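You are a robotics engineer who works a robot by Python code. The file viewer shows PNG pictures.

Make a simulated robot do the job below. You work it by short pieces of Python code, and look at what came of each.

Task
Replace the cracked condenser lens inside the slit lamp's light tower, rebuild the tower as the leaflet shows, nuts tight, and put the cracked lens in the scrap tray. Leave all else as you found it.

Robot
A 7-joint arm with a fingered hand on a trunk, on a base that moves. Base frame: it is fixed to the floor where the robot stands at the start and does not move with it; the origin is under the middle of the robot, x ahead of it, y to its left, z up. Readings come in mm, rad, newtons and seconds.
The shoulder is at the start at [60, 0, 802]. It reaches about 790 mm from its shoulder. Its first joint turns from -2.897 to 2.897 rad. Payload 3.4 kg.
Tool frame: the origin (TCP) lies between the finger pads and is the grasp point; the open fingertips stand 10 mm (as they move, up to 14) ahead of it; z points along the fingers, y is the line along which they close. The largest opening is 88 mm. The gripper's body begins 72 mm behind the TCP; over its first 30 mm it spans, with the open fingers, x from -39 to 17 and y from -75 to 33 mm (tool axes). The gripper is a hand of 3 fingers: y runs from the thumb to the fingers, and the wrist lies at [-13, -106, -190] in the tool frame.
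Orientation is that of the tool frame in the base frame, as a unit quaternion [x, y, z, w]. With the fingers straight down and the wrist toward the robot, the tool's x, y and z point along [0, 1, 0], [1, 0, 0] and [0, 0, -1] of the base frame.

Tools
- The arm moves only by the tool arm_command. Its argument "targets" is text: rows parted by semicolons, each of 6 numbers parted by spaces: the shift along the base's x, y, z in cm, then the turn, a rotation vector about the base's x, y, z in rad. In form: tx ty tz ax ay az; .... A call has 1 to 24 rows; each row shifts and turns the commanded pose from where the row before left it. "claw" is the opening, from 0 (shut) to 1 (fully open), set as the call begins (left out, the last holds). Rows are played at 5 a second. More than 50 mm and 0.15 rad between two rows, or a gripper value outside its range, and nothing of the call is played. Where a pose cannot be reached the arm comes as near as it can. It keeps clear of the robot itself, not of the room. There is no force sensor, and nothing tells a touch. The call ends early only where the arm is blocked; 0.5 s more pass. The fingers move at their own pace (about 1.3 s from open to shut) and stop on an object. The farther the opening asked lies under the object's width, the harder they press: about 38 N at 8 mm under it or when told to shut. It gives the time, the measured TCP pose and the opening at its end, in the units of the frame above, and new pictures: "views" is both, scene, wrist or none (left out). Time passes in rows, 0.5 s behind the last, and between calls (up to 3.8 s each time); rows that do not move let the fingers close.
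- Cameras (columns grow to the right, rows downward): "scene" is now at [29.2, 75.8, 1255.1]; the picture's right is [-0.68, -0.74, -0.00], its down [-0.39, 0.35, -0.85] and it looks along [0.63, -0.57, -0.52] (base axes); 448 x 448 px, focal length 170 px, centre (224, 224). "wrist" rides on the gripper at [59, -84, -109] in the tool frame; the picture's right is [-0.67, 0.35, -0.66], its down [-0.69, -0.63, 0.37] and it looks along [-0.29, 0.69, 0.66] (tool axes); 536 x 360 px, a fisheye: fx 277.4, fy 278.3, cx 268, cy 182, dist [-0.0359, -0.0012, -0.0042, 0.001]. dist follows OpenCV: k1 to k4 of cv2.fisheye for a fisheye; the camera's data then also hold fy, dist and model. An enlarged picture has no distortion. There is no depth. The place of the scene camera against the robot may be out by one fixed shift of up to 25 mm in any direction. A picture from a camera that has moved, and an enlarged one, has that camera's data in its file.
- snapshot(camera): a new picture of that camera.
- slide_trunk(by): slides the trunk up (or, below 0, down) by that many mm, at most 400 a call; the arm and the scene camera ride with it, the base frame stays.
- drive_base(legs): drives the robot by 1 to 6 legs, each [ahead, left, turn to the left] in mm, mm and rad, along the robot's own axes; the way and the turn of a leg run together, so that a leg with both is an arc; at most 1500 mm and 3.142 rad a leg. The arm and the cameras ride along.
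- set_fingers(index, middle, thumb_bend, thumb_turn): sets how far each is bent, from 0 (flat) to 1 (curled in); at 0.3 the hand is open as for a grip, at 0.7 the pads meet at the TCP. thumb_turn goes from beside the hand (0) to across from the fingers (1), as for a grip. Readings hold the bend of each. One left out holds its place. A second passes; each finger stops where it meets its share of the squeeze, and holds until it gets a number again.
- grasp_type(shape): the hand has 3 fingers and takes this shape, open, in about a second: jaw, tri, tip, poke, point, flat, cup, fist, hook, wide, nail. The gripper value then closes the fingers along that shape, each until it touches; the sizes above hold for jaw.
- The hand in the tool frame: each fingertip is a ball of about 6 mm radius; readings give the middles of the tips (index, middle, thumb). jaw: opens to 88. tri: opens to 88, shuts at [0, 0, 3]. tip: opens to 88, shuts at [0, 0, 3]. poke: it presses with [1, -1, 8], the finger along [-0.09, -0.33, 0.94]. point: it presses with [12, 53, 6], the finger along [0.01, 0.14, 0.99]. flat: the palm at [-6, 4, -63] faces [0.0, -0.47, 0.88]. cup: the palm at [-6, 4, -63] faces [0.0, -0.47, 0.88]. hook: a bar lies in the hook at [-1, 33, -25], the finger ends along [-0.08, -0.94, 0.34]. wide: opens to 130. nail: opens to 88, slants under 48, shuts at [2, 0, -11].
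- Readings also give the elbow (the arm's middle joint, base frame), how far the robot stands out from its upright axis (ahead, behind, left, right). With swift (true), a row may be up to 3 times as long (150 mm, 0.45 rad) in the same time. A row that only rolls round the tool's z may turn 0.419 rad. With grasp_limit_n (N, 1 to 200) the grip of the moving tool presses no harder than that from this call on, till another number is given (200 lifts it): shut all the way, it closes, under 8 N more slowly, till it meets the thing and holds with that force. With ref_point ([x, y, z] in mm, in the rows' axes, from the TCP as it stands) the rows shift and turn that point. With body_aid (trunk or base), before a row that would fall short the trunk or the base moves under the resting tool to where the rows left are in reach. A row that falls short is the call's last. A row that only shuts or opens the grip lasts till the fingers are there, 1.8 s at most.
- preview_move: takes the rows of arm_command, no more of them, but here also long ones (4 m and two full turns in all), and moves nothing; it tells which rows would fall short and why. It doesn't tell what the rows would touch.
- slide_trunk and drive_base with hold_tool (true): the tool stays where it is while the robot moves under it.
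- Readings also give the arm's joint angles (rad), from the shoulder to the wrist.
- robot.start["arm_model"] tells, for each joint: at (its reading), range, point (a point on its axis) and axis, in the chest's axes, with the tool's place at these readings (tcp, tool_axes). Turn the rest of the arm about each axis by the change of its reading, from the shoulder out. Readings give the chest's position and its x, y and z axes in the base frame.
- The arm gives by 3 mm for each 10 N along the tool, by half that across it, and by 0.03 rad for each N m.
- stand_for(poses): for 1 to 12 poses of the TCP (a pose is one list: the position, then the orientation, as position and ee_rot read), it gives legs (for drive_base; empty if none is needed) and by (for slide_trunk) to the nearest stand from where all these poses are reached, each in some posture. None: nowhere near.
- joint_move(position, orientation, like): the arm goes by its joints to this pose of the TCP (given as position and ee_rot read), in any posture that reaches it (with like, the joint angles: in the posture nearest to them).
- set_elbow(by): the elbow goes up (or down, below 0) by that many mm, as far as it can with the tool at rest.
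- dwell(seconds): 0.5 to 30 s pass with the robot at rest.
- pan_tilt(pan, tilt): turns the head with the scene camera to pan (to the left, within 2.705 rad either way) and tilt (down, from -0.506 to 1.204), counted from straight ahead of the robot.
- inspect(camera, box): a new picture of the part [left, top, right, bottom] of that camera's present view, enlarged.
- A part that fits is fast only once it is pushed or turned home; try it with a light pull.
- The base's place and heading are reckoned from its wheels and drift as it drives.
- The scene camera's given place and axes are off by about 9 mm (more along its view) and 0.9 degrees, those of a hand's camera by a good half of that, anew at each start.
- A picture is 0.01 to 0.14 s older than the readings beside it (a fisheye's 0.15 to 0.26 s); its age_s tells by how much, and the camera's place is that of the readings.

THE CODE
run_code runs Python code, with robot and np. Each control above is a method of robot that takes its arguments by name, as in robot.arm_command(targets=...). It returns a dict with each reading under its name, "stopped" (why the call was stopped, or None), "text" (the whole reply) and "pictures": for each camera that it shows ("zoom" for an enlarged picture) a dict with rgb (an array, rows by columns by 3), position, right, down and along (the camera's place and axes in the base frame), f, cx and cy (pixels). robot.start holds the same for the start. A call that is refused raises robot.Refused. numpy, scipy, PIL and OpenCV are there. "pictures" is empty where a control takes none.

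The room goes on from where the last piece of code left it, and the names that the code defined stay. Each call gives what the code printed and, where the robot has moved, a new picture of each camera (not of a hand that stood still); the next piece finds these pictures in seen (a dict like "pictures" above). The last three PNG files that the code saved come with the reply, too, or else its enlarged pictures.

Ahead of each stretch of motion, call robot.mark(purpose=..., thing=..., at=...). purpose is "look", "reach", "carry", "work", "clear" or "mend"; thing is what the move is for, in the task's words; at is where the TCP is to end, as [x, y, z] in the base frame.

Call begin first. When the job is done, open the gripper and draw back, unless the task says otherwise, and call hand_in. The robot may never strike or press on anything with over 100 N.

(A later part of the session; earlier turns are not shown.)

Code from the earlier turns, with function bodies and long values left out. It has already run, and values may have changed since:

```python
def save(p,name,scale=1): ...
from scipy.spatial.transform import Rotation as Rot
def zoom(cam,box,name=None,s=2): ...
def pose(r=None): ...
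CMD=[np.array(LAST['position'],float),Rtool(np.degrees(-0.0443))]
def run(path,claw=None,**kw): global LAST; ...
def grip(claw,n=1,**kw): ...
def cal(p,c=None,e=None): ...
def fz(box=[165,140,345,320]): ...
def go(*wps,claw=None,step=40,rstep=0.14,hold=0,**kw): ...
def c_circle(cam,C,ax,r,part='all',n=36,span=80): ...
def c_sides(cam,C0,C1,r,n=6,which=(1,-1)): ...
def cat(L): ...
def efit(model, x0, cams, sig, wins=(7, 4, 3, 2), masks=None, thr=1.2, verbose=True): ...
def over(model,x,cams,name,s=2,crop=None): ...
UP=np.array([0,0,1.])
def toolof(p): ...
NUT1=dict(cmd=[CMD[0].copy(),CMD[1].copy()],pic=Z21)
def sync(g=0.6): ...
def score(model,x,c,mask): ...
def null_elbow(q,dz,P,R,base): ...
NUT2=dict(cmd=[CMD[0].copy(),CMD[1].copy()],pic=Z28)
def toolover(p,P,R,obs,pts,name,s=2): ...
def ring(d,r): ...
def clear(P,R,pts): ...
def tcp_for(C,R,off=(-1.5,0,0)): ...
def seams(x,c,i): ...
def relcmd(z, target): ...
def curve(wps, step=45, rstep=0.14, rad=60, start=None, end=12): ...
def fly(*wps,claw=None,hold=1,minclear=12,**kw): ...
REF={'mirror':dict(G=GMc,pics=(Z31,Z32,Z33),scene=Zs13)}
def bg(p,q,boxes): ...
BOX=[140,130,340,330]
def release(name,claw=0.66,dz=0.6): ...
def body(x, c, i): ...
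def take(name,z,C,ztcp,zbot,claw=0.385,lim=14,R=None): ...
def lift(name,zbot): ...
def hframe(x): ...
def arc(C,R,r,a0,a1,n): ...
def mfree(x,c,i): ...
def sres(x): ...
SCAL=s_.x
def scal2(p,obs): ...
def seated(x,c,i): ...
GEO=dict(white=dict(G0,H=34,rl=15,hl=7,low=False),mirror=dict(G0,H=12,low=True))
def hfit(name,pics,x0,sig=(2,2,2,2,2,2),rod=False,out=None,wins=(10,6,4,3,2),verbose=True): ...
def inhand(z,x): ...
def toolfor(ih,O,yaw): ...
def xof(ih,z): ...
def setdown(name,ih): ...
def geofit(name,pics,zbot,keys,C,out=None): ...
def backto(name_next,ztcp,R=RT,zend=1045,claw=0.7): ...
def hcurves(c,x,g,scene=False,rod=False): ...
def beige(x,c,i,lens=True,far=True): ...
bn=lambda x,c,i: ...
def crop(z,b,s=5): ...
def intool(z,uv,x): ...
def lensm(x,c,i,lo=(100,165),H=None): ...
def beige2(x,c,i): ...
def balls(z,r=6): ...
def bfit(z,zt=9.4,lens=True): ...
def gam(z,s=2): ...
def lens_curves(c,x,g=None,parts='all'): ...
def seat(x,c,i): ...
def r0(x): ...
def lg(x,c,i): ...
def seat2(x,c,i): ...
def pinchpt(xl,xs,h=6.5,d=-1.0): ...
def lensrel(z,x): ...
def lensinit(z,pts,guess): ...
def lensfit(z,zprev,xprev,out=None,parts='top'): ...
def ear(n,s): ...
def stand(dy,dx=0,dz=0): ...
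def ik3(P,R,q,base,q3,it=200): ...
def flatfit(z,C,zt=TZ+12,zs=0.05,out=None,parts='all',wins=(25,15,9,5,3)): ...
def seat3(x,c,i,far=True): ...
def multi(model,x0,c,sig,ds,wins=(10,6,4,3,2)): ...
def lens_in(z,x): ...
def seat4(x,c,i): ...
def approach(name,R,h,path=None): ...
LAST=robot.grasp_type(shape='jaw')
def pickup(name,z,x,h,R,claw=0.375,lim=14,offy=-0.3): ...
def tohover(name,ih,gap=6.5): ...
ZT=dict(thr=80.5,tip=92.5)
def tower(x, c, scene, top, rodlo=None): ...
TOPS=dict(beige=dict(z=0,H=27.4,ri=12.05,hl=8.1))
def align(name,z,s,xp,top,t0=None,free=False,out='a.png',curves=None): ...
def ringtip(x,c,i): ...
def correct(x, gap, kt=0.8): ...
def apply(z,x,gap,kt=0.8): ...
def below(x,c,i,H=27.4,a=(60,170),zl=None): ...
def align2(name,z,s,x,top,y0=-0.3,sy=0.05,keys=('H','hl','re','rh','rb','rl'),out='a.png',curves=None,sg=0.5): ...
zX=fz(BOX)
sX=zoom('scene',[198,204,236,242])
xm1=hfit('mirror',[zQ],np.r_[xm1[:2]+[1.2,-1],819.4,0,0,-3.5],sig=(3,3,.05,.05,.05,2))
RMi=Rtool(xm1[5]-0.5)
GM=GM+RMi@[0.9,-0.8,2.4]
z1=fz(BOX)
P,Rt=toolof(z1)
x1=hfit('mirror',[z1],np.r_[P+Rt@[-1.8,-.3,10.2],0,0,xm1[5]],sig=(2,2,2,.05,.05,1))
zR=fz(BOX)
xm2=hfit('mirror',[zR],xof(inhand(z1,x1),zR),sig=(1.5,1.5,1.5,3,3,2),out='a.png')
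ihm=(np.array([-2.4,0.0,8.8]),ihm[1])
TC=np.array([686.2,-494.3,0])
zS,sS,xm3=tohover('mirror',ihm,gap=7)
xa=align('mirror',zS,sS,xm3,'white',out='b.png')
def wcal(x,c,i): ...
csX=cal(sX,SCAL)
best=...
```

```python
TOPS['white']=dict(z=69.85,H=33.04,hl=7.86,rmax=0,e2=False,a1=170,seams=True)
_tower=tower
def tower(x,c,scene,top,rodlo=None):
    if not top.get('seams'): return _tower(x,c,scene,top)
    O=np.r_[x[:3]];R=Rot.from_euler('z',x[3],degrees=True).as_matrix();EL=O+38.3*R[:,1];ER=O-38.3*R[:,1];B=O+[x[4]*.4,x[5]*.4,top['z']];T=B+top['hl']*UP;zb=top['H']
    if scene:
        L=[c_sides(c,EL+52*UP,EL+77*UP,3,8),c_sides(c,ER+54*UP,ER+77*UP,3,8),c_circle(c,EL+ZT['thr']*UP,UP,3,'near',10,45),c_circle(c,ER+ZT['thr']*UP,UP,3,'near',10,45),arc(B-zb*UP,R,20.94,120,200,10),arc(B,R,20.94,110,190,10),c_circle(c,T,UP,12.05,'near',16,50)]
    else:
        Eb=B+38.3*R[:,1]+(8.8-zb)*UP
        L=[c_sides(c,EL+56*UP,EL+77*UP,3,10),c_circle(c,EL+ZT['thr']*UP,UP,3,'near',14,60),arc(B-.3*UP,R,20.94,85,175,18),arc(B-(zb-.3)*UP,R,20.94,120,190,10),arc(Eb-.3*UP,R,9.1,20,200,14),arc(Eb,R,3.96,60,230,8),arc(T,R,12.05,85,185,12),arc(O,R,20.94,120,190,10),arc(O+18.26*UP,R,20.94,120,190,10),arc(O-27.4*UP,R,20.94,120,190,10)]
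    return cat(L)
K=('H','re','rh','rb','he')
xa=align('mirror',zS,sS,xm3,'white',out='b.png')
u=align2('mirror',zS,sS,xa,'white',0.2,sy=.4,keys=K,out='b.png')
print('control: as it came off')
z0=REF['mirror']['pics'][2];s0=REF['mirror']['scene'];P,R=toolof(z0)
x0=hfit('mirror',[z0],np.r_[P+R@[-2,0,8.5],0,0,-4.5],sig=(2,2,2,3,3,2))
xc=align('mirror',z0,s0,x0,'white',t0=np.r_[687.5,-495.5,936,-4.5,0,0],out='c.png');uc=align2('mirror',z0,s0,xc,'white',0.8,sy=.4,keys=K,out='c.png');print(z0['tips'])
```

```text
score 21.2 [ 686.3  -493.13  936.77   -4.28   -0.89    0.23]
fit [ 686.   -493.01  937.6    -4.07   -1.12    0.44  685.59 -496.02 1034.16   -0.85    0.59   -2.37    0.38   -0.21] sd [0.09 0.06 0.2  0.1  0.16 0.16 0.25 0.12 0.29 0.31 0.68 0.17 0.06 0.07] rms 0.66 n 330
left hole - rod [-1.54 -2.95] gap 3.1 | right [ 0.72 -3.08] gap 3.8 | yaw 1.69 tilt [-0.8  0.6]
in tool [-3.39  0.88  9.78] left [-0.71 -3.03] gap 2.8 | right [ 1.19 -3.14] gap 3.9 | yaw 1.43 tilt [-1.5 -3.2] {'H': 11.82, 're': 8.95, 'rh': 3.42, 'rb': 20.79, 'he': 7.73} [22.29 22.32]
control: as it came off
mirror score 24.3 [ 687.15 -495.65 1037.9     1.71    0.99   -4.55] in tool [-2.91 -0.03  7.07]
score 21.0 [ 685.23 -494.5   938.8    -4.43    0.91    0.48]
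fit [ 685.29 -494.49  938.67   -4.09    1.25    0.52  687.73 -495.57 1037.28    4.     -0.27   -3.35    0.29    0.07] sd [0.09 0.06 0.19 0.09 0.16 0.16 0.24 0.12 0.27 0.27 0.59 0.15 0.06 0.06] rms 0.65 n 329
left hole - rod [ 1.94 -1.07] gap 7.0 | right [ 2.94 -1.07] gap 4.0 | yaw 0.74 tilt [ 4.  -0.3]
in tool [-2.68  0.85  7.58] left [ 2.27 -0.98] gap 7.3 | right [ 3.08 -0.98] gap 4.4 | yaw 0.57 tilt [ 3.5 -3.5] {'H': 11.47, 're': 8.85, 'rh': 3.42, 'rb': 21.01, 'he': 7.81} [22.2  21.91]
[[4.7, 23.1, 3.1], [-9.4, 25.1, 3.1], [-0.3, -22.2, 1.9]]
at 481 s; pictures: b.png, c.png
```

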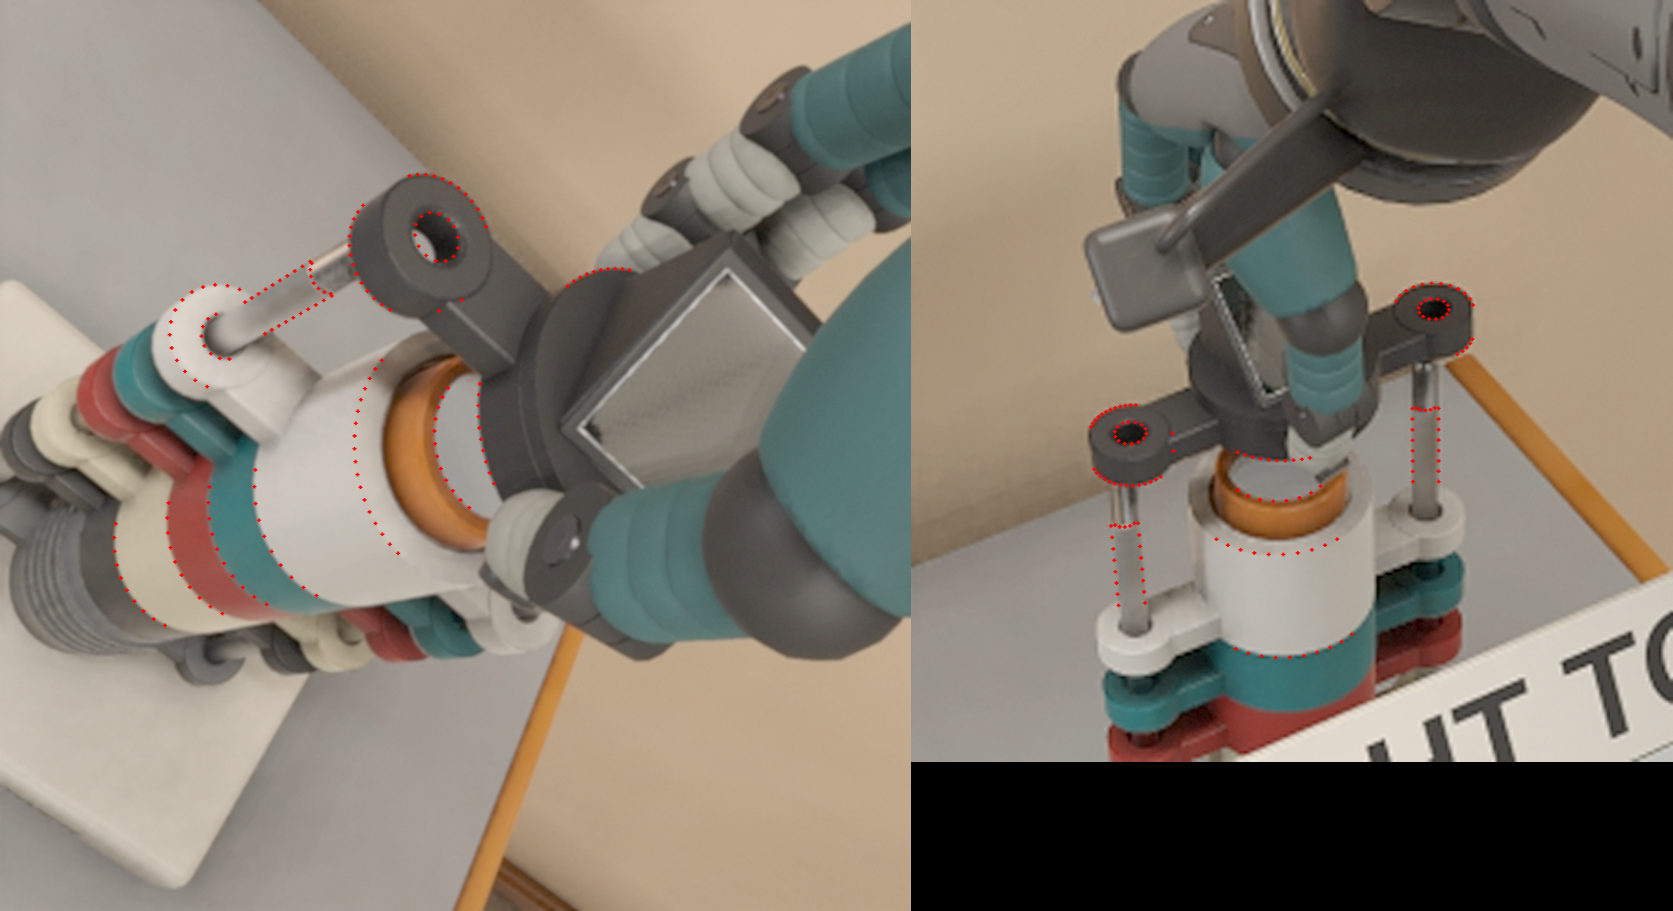

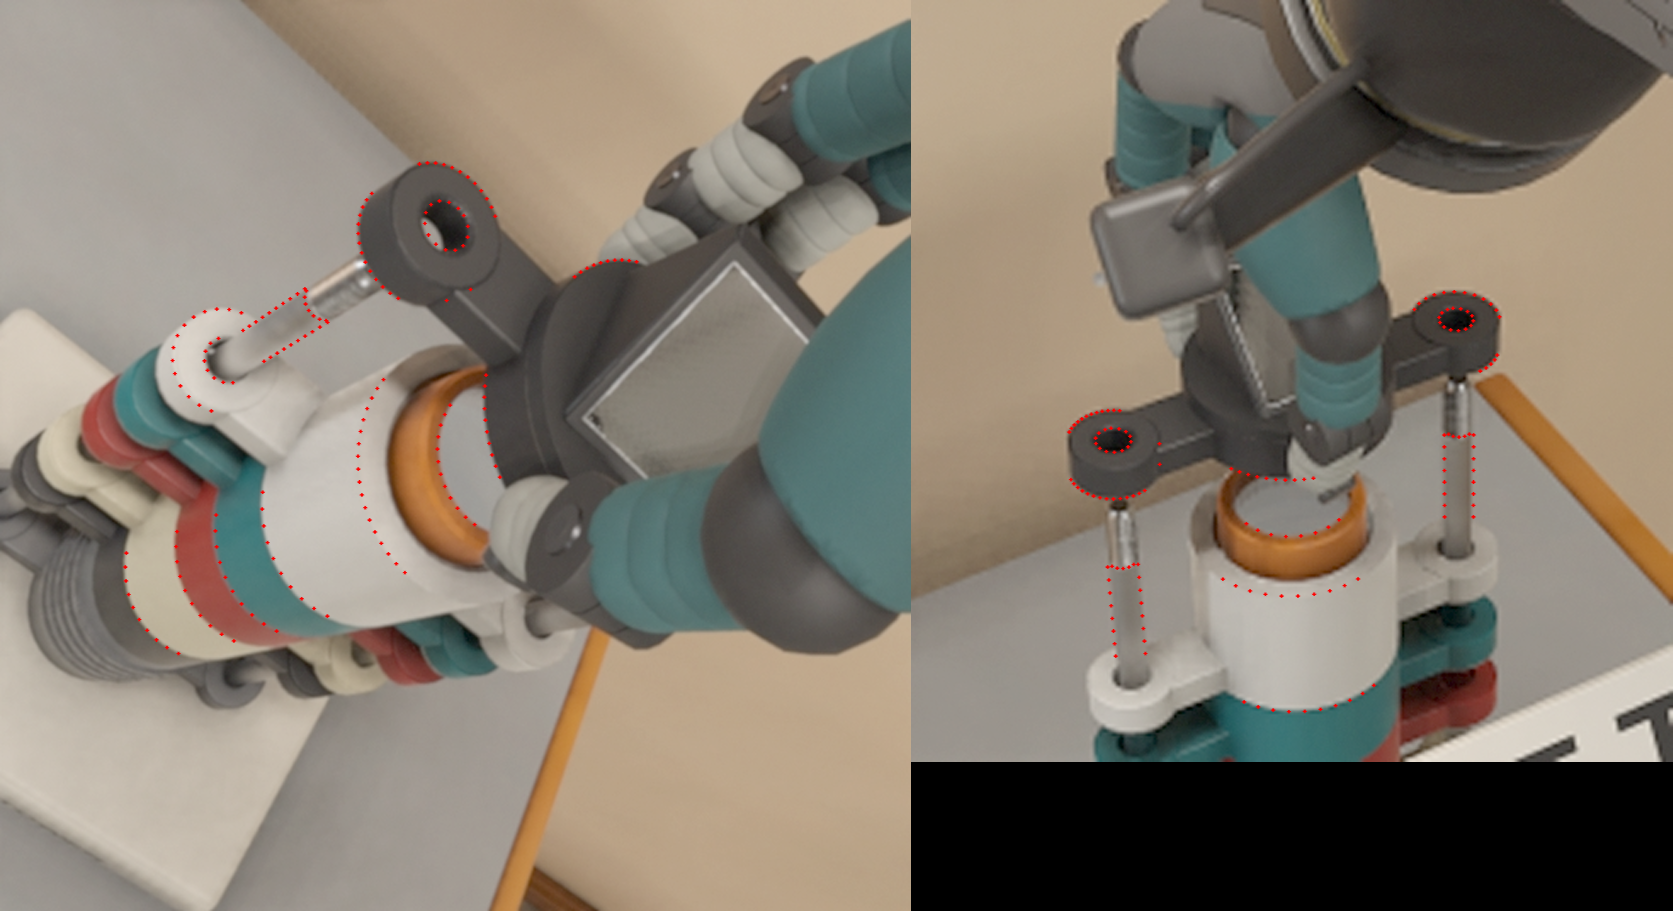

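```python
def withgap(u,z,gap):
    # slide the tower along the line of sight until the gap is the given one
    u=u.copy();d=np.array([0.50,-0.215,-0.62]);g=u[8]-u[2]-ZT['tip'];u[:3]+=d*(gap-g)/0.62
    O,Rp=hframe(u[6:12]);e=Rot.from_euler('z',u[3],degrees=True).as_matrix()[:,1]
    print('gap',gap,'left',(O+38.3*Rp[:,1]-u[:3]-38.3*e)[:2].round(2),'right',(O-38.3*Rp[:,1]-u[:3]+38.3*e)[:2].round(2));return u
ug=withgap((u+xa)/2,zS,5.8)
ug[9:11]=[-1.0,0]
Pn,Rn=apply(zS,ug,2.3,kt=0.7);print(Pn-CMD[0])
go((Pn,Rn,3),hold=1)
zT=fz(BOX);sT=zoom('scene',[198,198,236,236])
xa=align('mirror',zT,sT,xof(inhand(zS,u[6:12]),zT),'white',t0=u[:6],out='b.png')
u=align2('mirror',zT,sT,xa,'white',0.2,sy=.4,keys=K,out='b.png')
ug=withgap((u+xa)/2,zT,(pose()[0][2]+toolof(zT)[0][2])/2-8.5-1028.4)
```

```text
gap 5.8 left [-3.06 -2.16] right [-0.98 -2.28]
[ 2.11897859  2.15558873 -3.47396442]
t 481.8 pos [ 688.6 -489.7 1040.3] psi -5.9 err [ 0.1 -0.3 -0.4] [-0.33  0.31  0.2 ] w 34.5 q [ 0.81  0.29  0.46  1.79  0.12  0.48 -0.44] elb [311.9, -380.7, 1343.3] chest z 1102.3  
score 20.9 [ 685.78 -493.64  937.14   -4.8    -1.42    0.48]
fit [ 685.62 -493.41  937.86   -4.3    -1.46    0.5   688.18 -493.58 1031.13   -1.5     0.32   -3.94   -0.1    -0.09] sd [0.09 0.06 0.19 0.1  0.16 0.16 0.25 0.13 0.3  0.32 0.71 0.18 0.06 0.07] rms 0.68 n 328
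left hole - rod [ 2.32 -0.15] gap -0.4 | right [ 2.8  -0.18] gap 0.7 | yaw 0.36 tilt [-1.5  0.3]
in tool [-3.46  0.87  9.84] left [ 2.9  -0.22] gap -0.6 | right [ 3.02 -0.21] gap 0.9 | yaw 0.1 tilt [-2.1 -2.1] {'H': 11.97, 're': 8.99, 'rh': 3.48, 'rb': 20.85, 'he': 7.79} [21.95 22.47]
gap 3.518036281120885 left [-0.1   0.98] right [0.2  0.97]
at 482 s; pictures: scene, wrist, b.png
```

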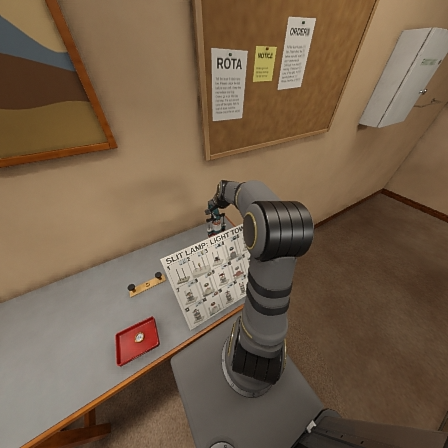

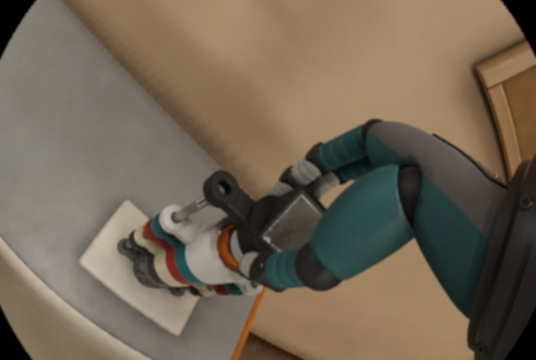

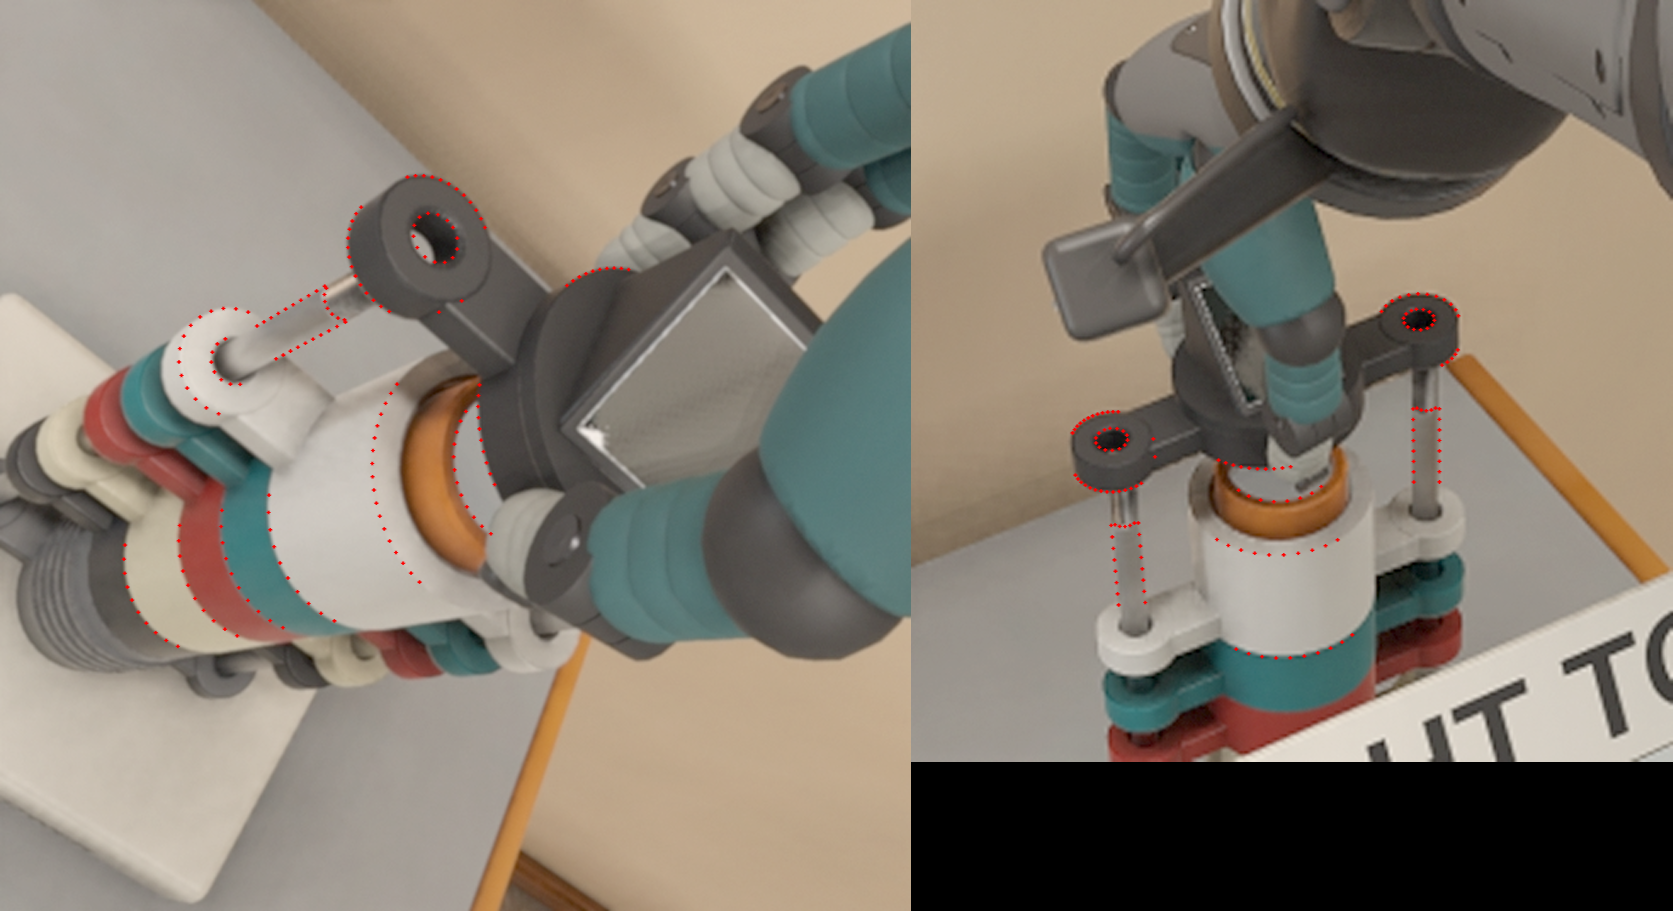

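```python
import inspect as _i
print(CMD, pose())
print(NUT1, NUT2)
```

```text
[array([ 688.54550798, -489.44749312, 1040.73667947]), array([[ 0.10645576,  0.9943055 , -0.00487317],
       [ 0.99392285, -0.1065503 , -0.02764768],
       [-0.02800948, -0.00190031, -0.99960585]])] (array([ 688.6, -489.7, 1040.3]), array([[ 0.10287589,  0.99464172, -0.01021718],
       [ 0.9941024 , -0.10316353, -0.03343204],
       [-0.03430694, -0.00671757, -0.99938877]]))
{'cmd': [array([682.77923853, -75.448104  , 862.23663463]), array([[ 0.86582133,  0.49949732,  0.02925478],
       [ 0.50015889, -0.86563402, -0.02277795],
       [ 0.0139464 ,  0.03435367, -0.99931243]])], 'pic': {'position': array([690.1,  30.1, 969. ]), 'right': array([-0.4237, -0.6216,  0.6589]), 'down': array([-0.8979,  0.1922, -0.3959]), 'along': array([ 0.1194, -0.7594, -0.6396]), 'f': 1344.4, 'cx': 402.5, 'cy': -58.5, 'age_s': 0.227, 'rgb': array([[[135, 126, 118],
        [136, 128, 118],
        [135, 127, 117],
        ...,
        [ 25,  21,  20],
        [ 27,  22,  21],
        [ 27,  22,  22]],

       [[135, 127, 118],
        [135, 127, 117],
        [135, 127, 118],
        ...,
        [ 26,  22,  20],
        [ 26,  22,  20],
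        [ 26,  23,  21]],

       [[136, 129, 119],
        [136, 128, 119],
        [136, 128, 119],
        ...,
        [ 25,  22,  19],
        [ 25,  22,  19],
        [ 25,  22,  19]],

       ...,

       [[103,  94,  85],
        [102,  94,  85],
        [102,  95,  86],
        ...,
        [127, 121, 114],
        [126, 120, 113],
        [126, 120, 113]],

       [[102,  94,  84],
        [103,  95,  86],
        [102,  94,  85],
        ...,
        [126, 120, 113],
        [127, 120, 113],
        [127, 120, 113]],

       [[104,  94,  85],
        [104,  95,  86],
        [102,  94,  85],
        ...,
        [128, 121, 114],
        [127, 120, 113],
        [128, 120, 115]]], shape=(536, 536, 3), dtype=uint8), 'tool': (array([682.8, -74.9, 863.3]), array([[ 0.86571347,  0.49980711,  0.02707478],
       [ 0.50040677, -0.86546361, -0.02378663],
       [ 0.01154351,  0.03414081, -0.99935037]])), 'tips': [[5.6, 18.0, 3.3], [-10.2, 16.0, 1.9], [-0.7, -15.6, 2.7]], 'cmd': [array([682.77923853, -75.448104  , 862.23663463]), array([[ 0.86582133,  0.49949732,  0.02925478],
       [ 0.50015889, -0.86563402, -0.02277795],
       [ 0.0139464 ,  0.03435367, -0.99931243]])]}} {'cmd': [array([ 675.78046562, -185.868746  ,  861.79991874]), array([[ 0.93969133,  0.34202363, -0.00022535],
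       [ 0.34183063, -0.9391828 , -0.03297724],
       [-0.01149064,  0.03091139, -0.99945608]])], 'pic': {'position': array([701.3, -83.5, 966.9]), 'right': array([-0.511 , -0.5381,  0.6702]), 'down': array([-0.8592,  0.3422, -0.3804]), 'along': array([-0.0247, -0.7702, -0.6373]), 'f': 1351.0, 'cx': 413.7, 'cy': -44.3, 'age_s': 0.21, 'rgb': array([[[125, 119, 110],
        [125, 119, 110],
        [126, 120, 111],
        ...,
        [ 26,  22,  22],
        [ 26,  24,  23],
        [ 28,  26,  23]],

       [[126, 121, 112],
        [126, 121, 112],
        [128, 122, 113],
        ...,
        [ 26,  23,  22],
        [ 28,  25,  24],
        [ 27,  25,  23]],

       [[127, 122, 113],
        [128, 122, 113],
        [128, 123, 114],
        ...,
        [ 26,  22,  21],
        [ 26,  23,  22],
        [ 26,  23,  21]],

       ...,

       [[129,  93,  55],
        [128,  92,  54],
        [128,  90,  54],
        ...,
        [112, 105,  98],
        [111, 103,  96],
        [113, 105,  98]],

       [[130,  93,  56],
        [127,  90,  54],
        [129,  92,  55],
        ...,
        [112, 104,  97],
        [112, 105,  97],
        [111, 103,  96]],

       [[127,  90,  54],
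        [126,  89,  53],
        [127,  90,  53],
        ...,
        [113, 105,  98],
        [112, 104,  97],
        [110, 103,  96]]], shape=(536, 536, 3), dtype=uint8), 'tool': (array([ 676.5, -186.6,  862.4]), array([[ 0.93948999,  0.34256096,  0.00324764],
       [ 0.342501  , -0.93904232, -0.02987628],
       [-0.00718478,  0.02918079, -0.99954833]])), 'tips': [[5.4, 16.6, 2.7], [-8.3, 14.7, 2.4], [0.5, -16.5, 2.1]], 'cmd': [array([ 675.78046562, -185.868746  ,  861.79991874]), array([[ 0.93969133,  0.34202363, -0.00022535],
       [ 0.34183063, -0.9391828 , -0.03297724],
       [-0.01149064,  0.03091139, -0.99945608]])]}}
at 482 s; pictures: none, as the robot has not moved
```

```python
z0=fz(BOX); s0=zoom('scene',[198,198,236,236],None) if False else zoom('scene',[198,198,236,236])
a=crop(z0,(120,40,480,400),2); b=crop(s0,(40,60,400,420),2)
from PIL import Image
Image.fromarray(np.hstack([a,b])).save('a.png')
print(LAST['joint angles'],LAST['fingertips'])
```

```text
[0.81, 0.29, 0.456, 1.787, 0.115, 0.476, -0.443] [[5.0, 22.2, 2.9], [-8.8, 24.4, 3.0], [-0.8, -24.9, 2.2]]
at 482 s; pictures: a.png
```

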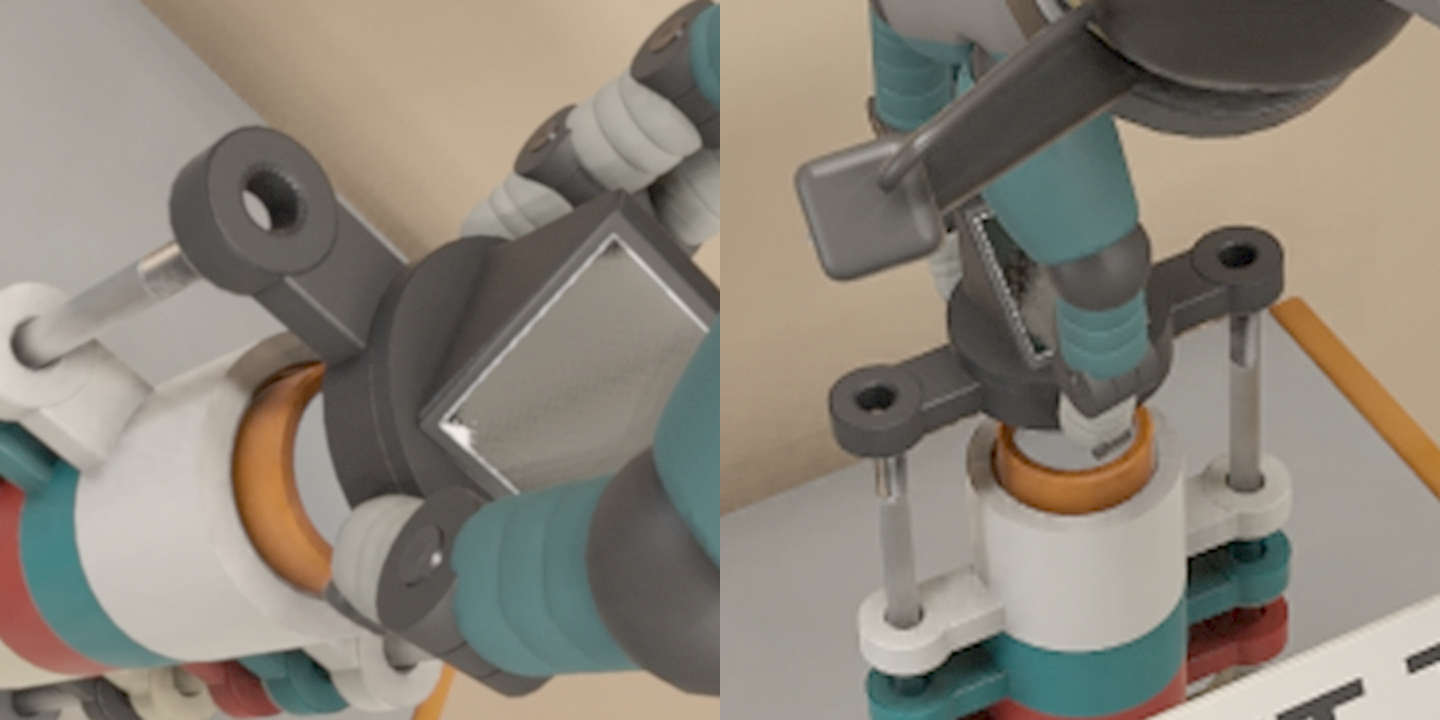

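```python
robot.mark(purpose='carry',thing='mirror head onto the two rods',at=[688.3,-490.6,1013.5])
P0=CMD[0]+[-0.3,-0.8,0]; Rm=CMD[1].copy()
run([(P0+[0,0,-1.0],Rm),(P0+[0,0,-3],Rm),(P0+[0,0,-5],Rm),(P0+[0,0,-7],Rm),(P0+[0,0,-9],Rm),(P0+[0,0,-9],Rm)])
z1=fz(BOX); s1=zoom('scene',[198,198,236,236])
a=crop(z1,(120,40,480,400),2); b=crop(s1,(40,60,400,420),2)
Image.fromarray(np.hstack([a,b])).save('a.png')
print(LAST['fingertips'])
```

```text
t 483.5 pos [ 687.9 -489.4 1031.2] psi -5.9 err [-0.3  0.8 -0.5] [-0.33  0.31  0.2 ] w 35.4 q [ 0.8   0.31  0.45  1.79  0.11  0.45 -0.44] elb [314.8, -386.8, 1343.2] chest z 1102.3  
[[5.0, 22.2, 2.9], [-8.6, 23.2, 2.7], [-0.8, -24.9, 2.2]]
at 484 s; pictures: scene, wrist, a.png
```

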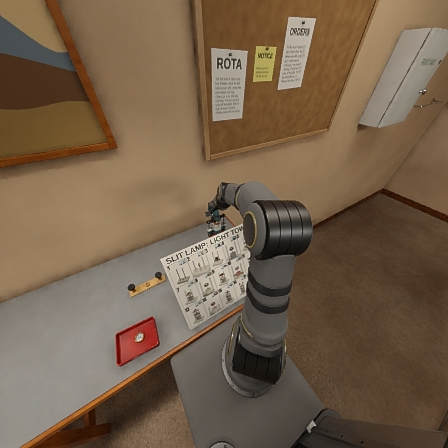

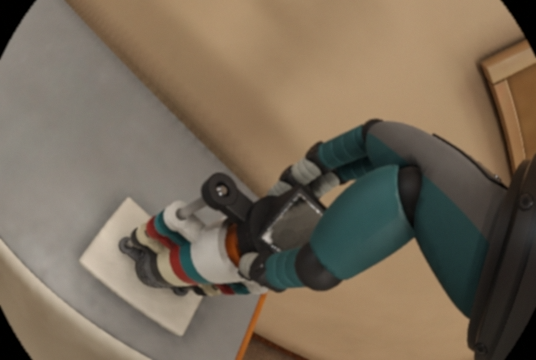

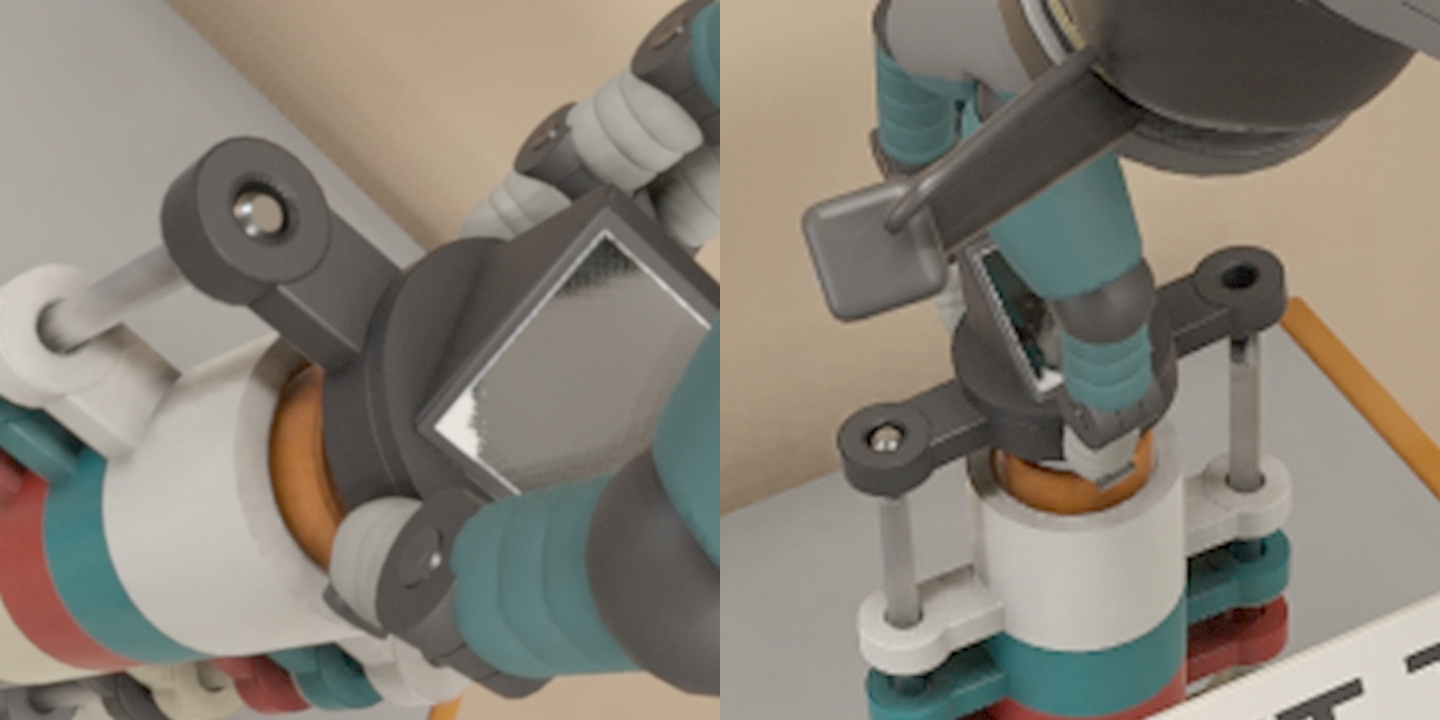

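```python
sa=zoom('scene',[216,204,234,222]); 
Image.fromarray(np.hstack([crop(s0,(240,150,340,320),5),crop(s1,(240,150,340,320),5)])).save('b.png')
print(GEO)
print(xa.round(2),u.round(2),ug.round(2))
```

```text
{'white': {'hs': 38.3, 'he': np.float64(8.67), 'te': np.float64(8.15), 're': np.float64(9.29), 'rh': np.float64(3.96), 'rb': np.float64(21.21), 'H': np.float64(33.53), 'rl': np.float64(14.93), 'hl': np.float64(7.72), 'low': False}, 'mirror': {'hs': 38.3, 'he': np.float64(8.18), 'te': np.float64(7.44), 're': np.float64(8.98), 'rh': np.float64(3.13), 'rb': np.float64(21.21), 'H': np.float64(11.95), 'low': True}, 'teal': {'hs': 38.3, 'he': np.float64(8.86), 'te': np.float64(8.45), 're': np.float64(9.12), 'rh': np.float64(3.99), 'rb': np.float64(20.91), 'H': np.float64(21.24), 'rl': np.float64(14.99), 'hl': np.float64(8.13), 'low': True}, 'red': {'hs': 38.3, 'he': np.float64(8.98), 'te': np.float64(7.71), 're': np.float64(9.12), 'rh': np.float64(3.96), 'rb': np.float64(20.86), 'H': np.float64(18.86), 'rl': np.float64(15.06), 'hl': np.float64(8.29), 'low': True, 'solid': True, 'rp': np.float64(2.31)}}
[ 685.62 -493.41  937.86   -4.3    -1.46    0.5   688.18 -493.58 1031.13   -1.5     0.32   -3.94   -0.1    -0.09] [ 685.74 -493.44  937.58   -4.29   -1.46    0.39  688.7  -493.66 1030.83   -2.09   -2.12   -4.19   -0.04   -0.27] [ 688.39 -494.59  934.36   -4.3    -1.46    0.44  688.44 -493.62 1030.98   -1.79   -0.9    -4.06   -0.07   -0.18]
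at 484 s; pictures: b.png
```

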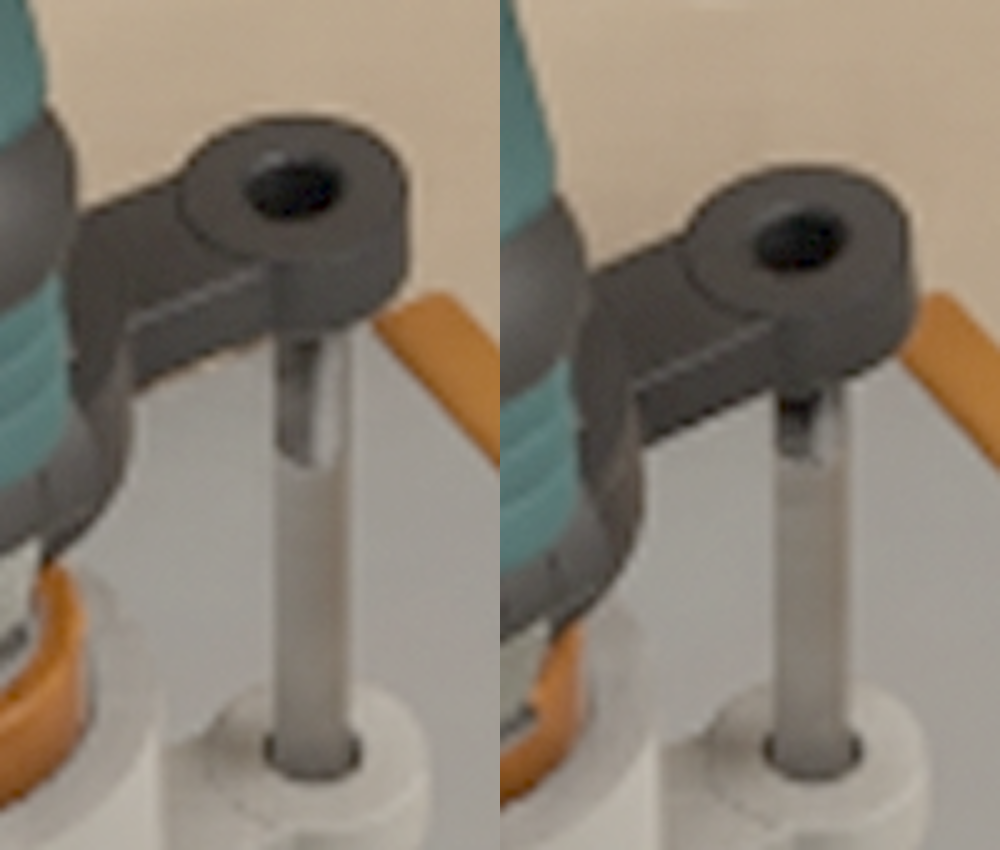

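```python
xg=xa.copy(); xg[6:9]+=toolof(z1)[0]-toolof(zT)[0]+[0,0,1]; xg[9]=-6.5
x1=align('mirror',z1,s1,xg[6:12],'white',t0=xa[:6],out='a.png')
print(x1.round(2))
u1=align2('mirror',z1,s1,x1,'white',keys=('H','re','rh','rb'),out='b.png')
print(u1.round(2))
```

```text
score 19.5 [ 685.98 -493.09  937.1    -4.1    -1.13    0.23]
fit [ 685.92 -492.99  937.34   -3.84   -0.96    0.2   688.2  -493.89 1023.09   -7.93   -5.34   -3.71    0.47   -0.47] sd [0.1  0.07 0.21 0.1  0.17 0.16 0.24 0.13 0.29 0.39 0.86 0.2  0.06 0.07] rms 0.67 n 318
left hole - rod [ 2.27 -1.  ] gap -10.2 | right [ 2.29 -0.79] gap -4.5 | yaw 0.13 tilt [-7.9 -5.3]
[ 685.92 -492.99  937.34   -3.84   -0.96    0.2   688.2  -493.89 1023.09   -7.93   -5.34   -3.71    0.47   -0.47]
in tool [-3.59 -0.29  8.25] left [ 1.58 -0.62] gap -9.3 | right [ 2.02 -0.45] gap -3.8 | yaw 0.5 tilt [-7.7 -8.4] {'H': 11.71, 're': 8.78, 'rh': 2.64, 'rb': 21.2} [21.07 23.23]
[ 685.9  -492.93  937.44   -3.8    -0.97    0.14  687.7  -493.47 1024.     -7.67   -8.37   -3.3     0.57   -0.38]
at 484 s; pictures: a.png, b.png
```

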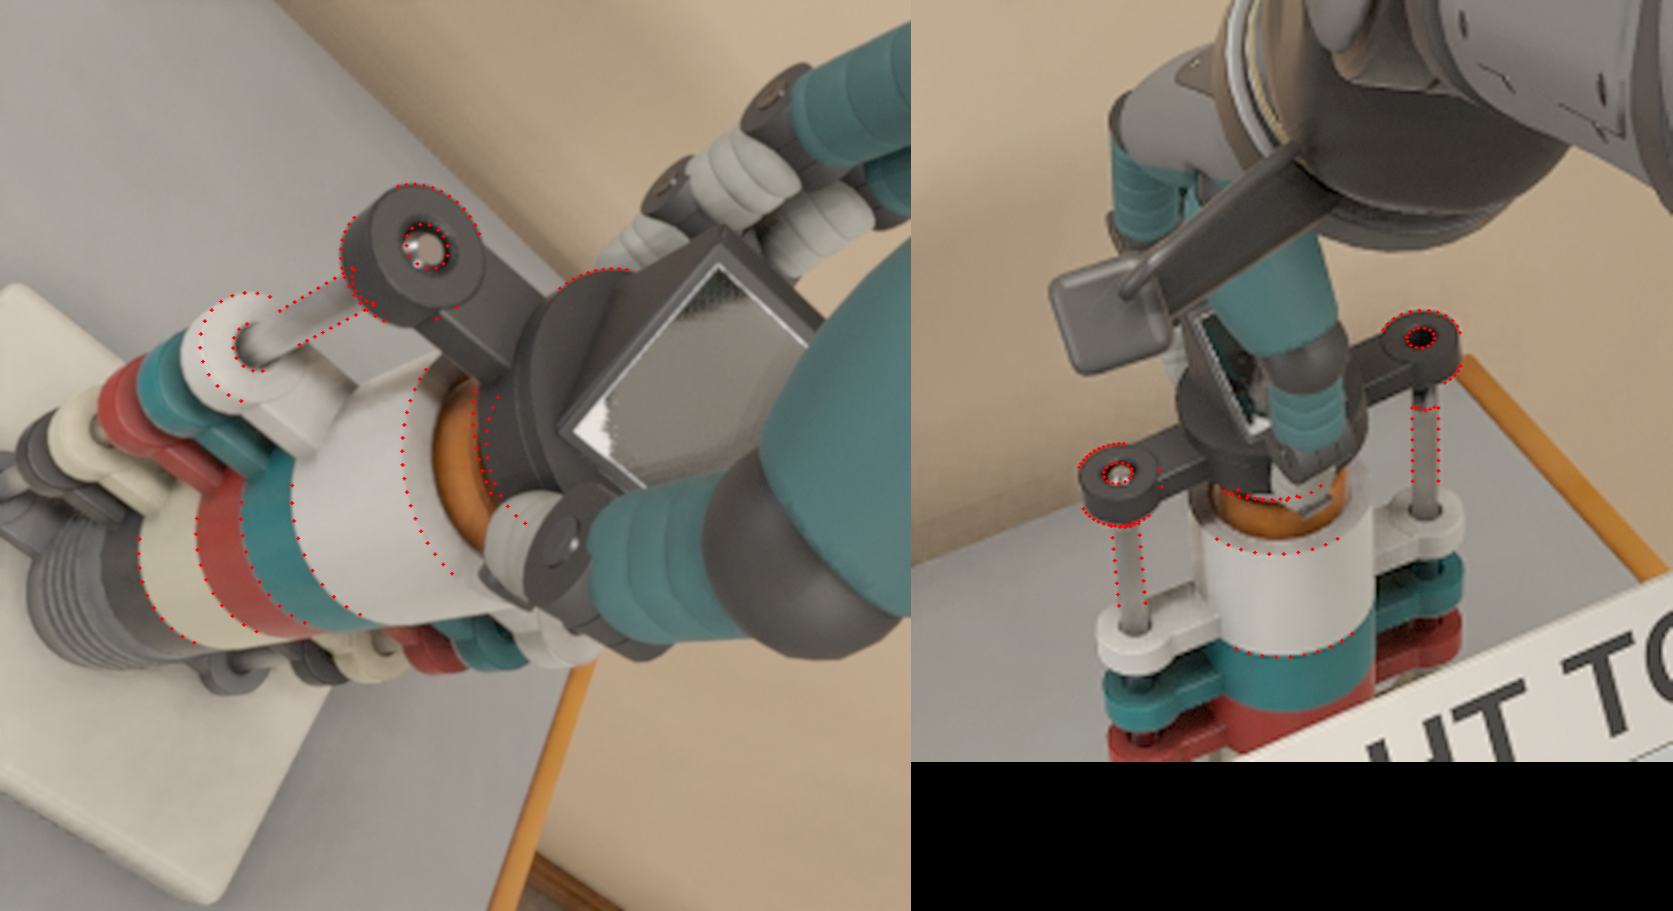

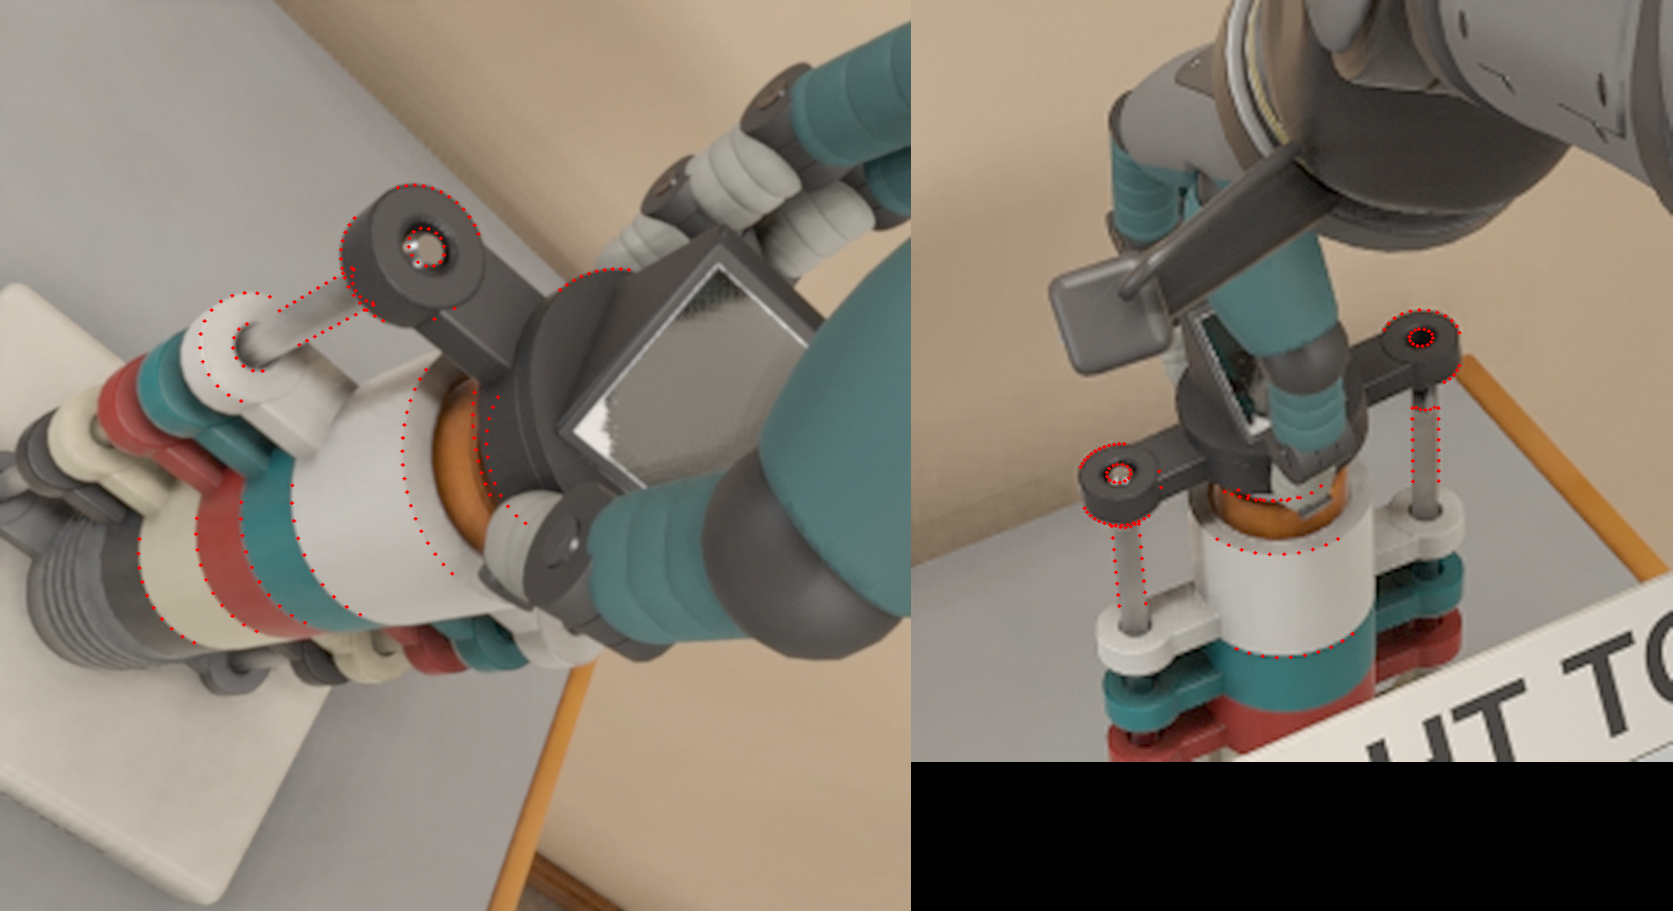

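```python
robot.mark(purpose='mend',thing='mirror head: level it on the rod tips',at=[687.7,-490.6,1033.5])
O,Rp=hframe(x1[6:12]); Hr=O-38.3*Rp[:,1]
P=toolof(z1)[0]
D=Rot.from_rotvec([0.055,0.02,0]).as_matrix()
Pn=Hr+D@(P-Hr)+[-0.2,-0.7,0.3]
print('TCP shift',(Pn-P).round(2))
Pc=z1['cmd'][0]+Pn-P; Rc=D@z1['cmd'][1]
Dh=Rot.from_rotvec([0.0275,0.01,0]).as_matrix()
run([((CMD[0]+Pc)/2,Dh@z1['cmd'][1]),(Pc,Rc),(Pc,Rc)])
z2=fz(BOX); s2=zoom('scene',[198,198,236,236])
Image.fromarray(np.hstack([crop(z2,(120,40,480,400),2),crop(s2,(40,60,400,420),2)])).save('c.png')
print(LAST['fingertips'])
xg=x1.copy(); xg[6:9]+=toolof(z2)[0]-P; xg[9]=-2.5; xg[10]=-3
x2=align('mirror',z2,s2,xg[6:12],'white',t0=x1[:6],out='a.png')
```

```text
TCP shift [-0.05 -1.1   2.56]
t 484.5 pos [ 689.3 -491.  1034.1] psi -5.8 err [ 1.1  0.3 -0.2] [-0.11 -0.13  0.25] w 34.8 q [ 0.84  0.34  0.48  1.75  0.16  0.52 -0.48] elb [316.7, -393.4, 1334.2] chest z 1102.3  
[[5.0, 22.2, 2.9], [-8.6, 23.2, 2.7], [-0.8, -24.9, 2.2]]
score 20.4 [ 687.1  -493.79  937.64   -4.49   -1.01    0.33]
fit [ 687.46 -493.83  936.87   -4.21   -0.77   -0.    689.15 -494.79 1025.3    -3.14   -0.04   -3.09    0.6     0.38] sd [0.09 0.06 0.2  0.1  0.16 0.16 0.22 0.1  0.27 0.32 0.77 0.17 0.06 0.07] rms 0.64 n 327
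left hole - rod [ 0.94 -0.93] gap -5.9 | right [ 2.43 -0.99] gap -3.5 | yaw 1.12 tilt [-3.1 -0. ]
at 485 s; pictures: scene, wrist, c.png, a.png
```

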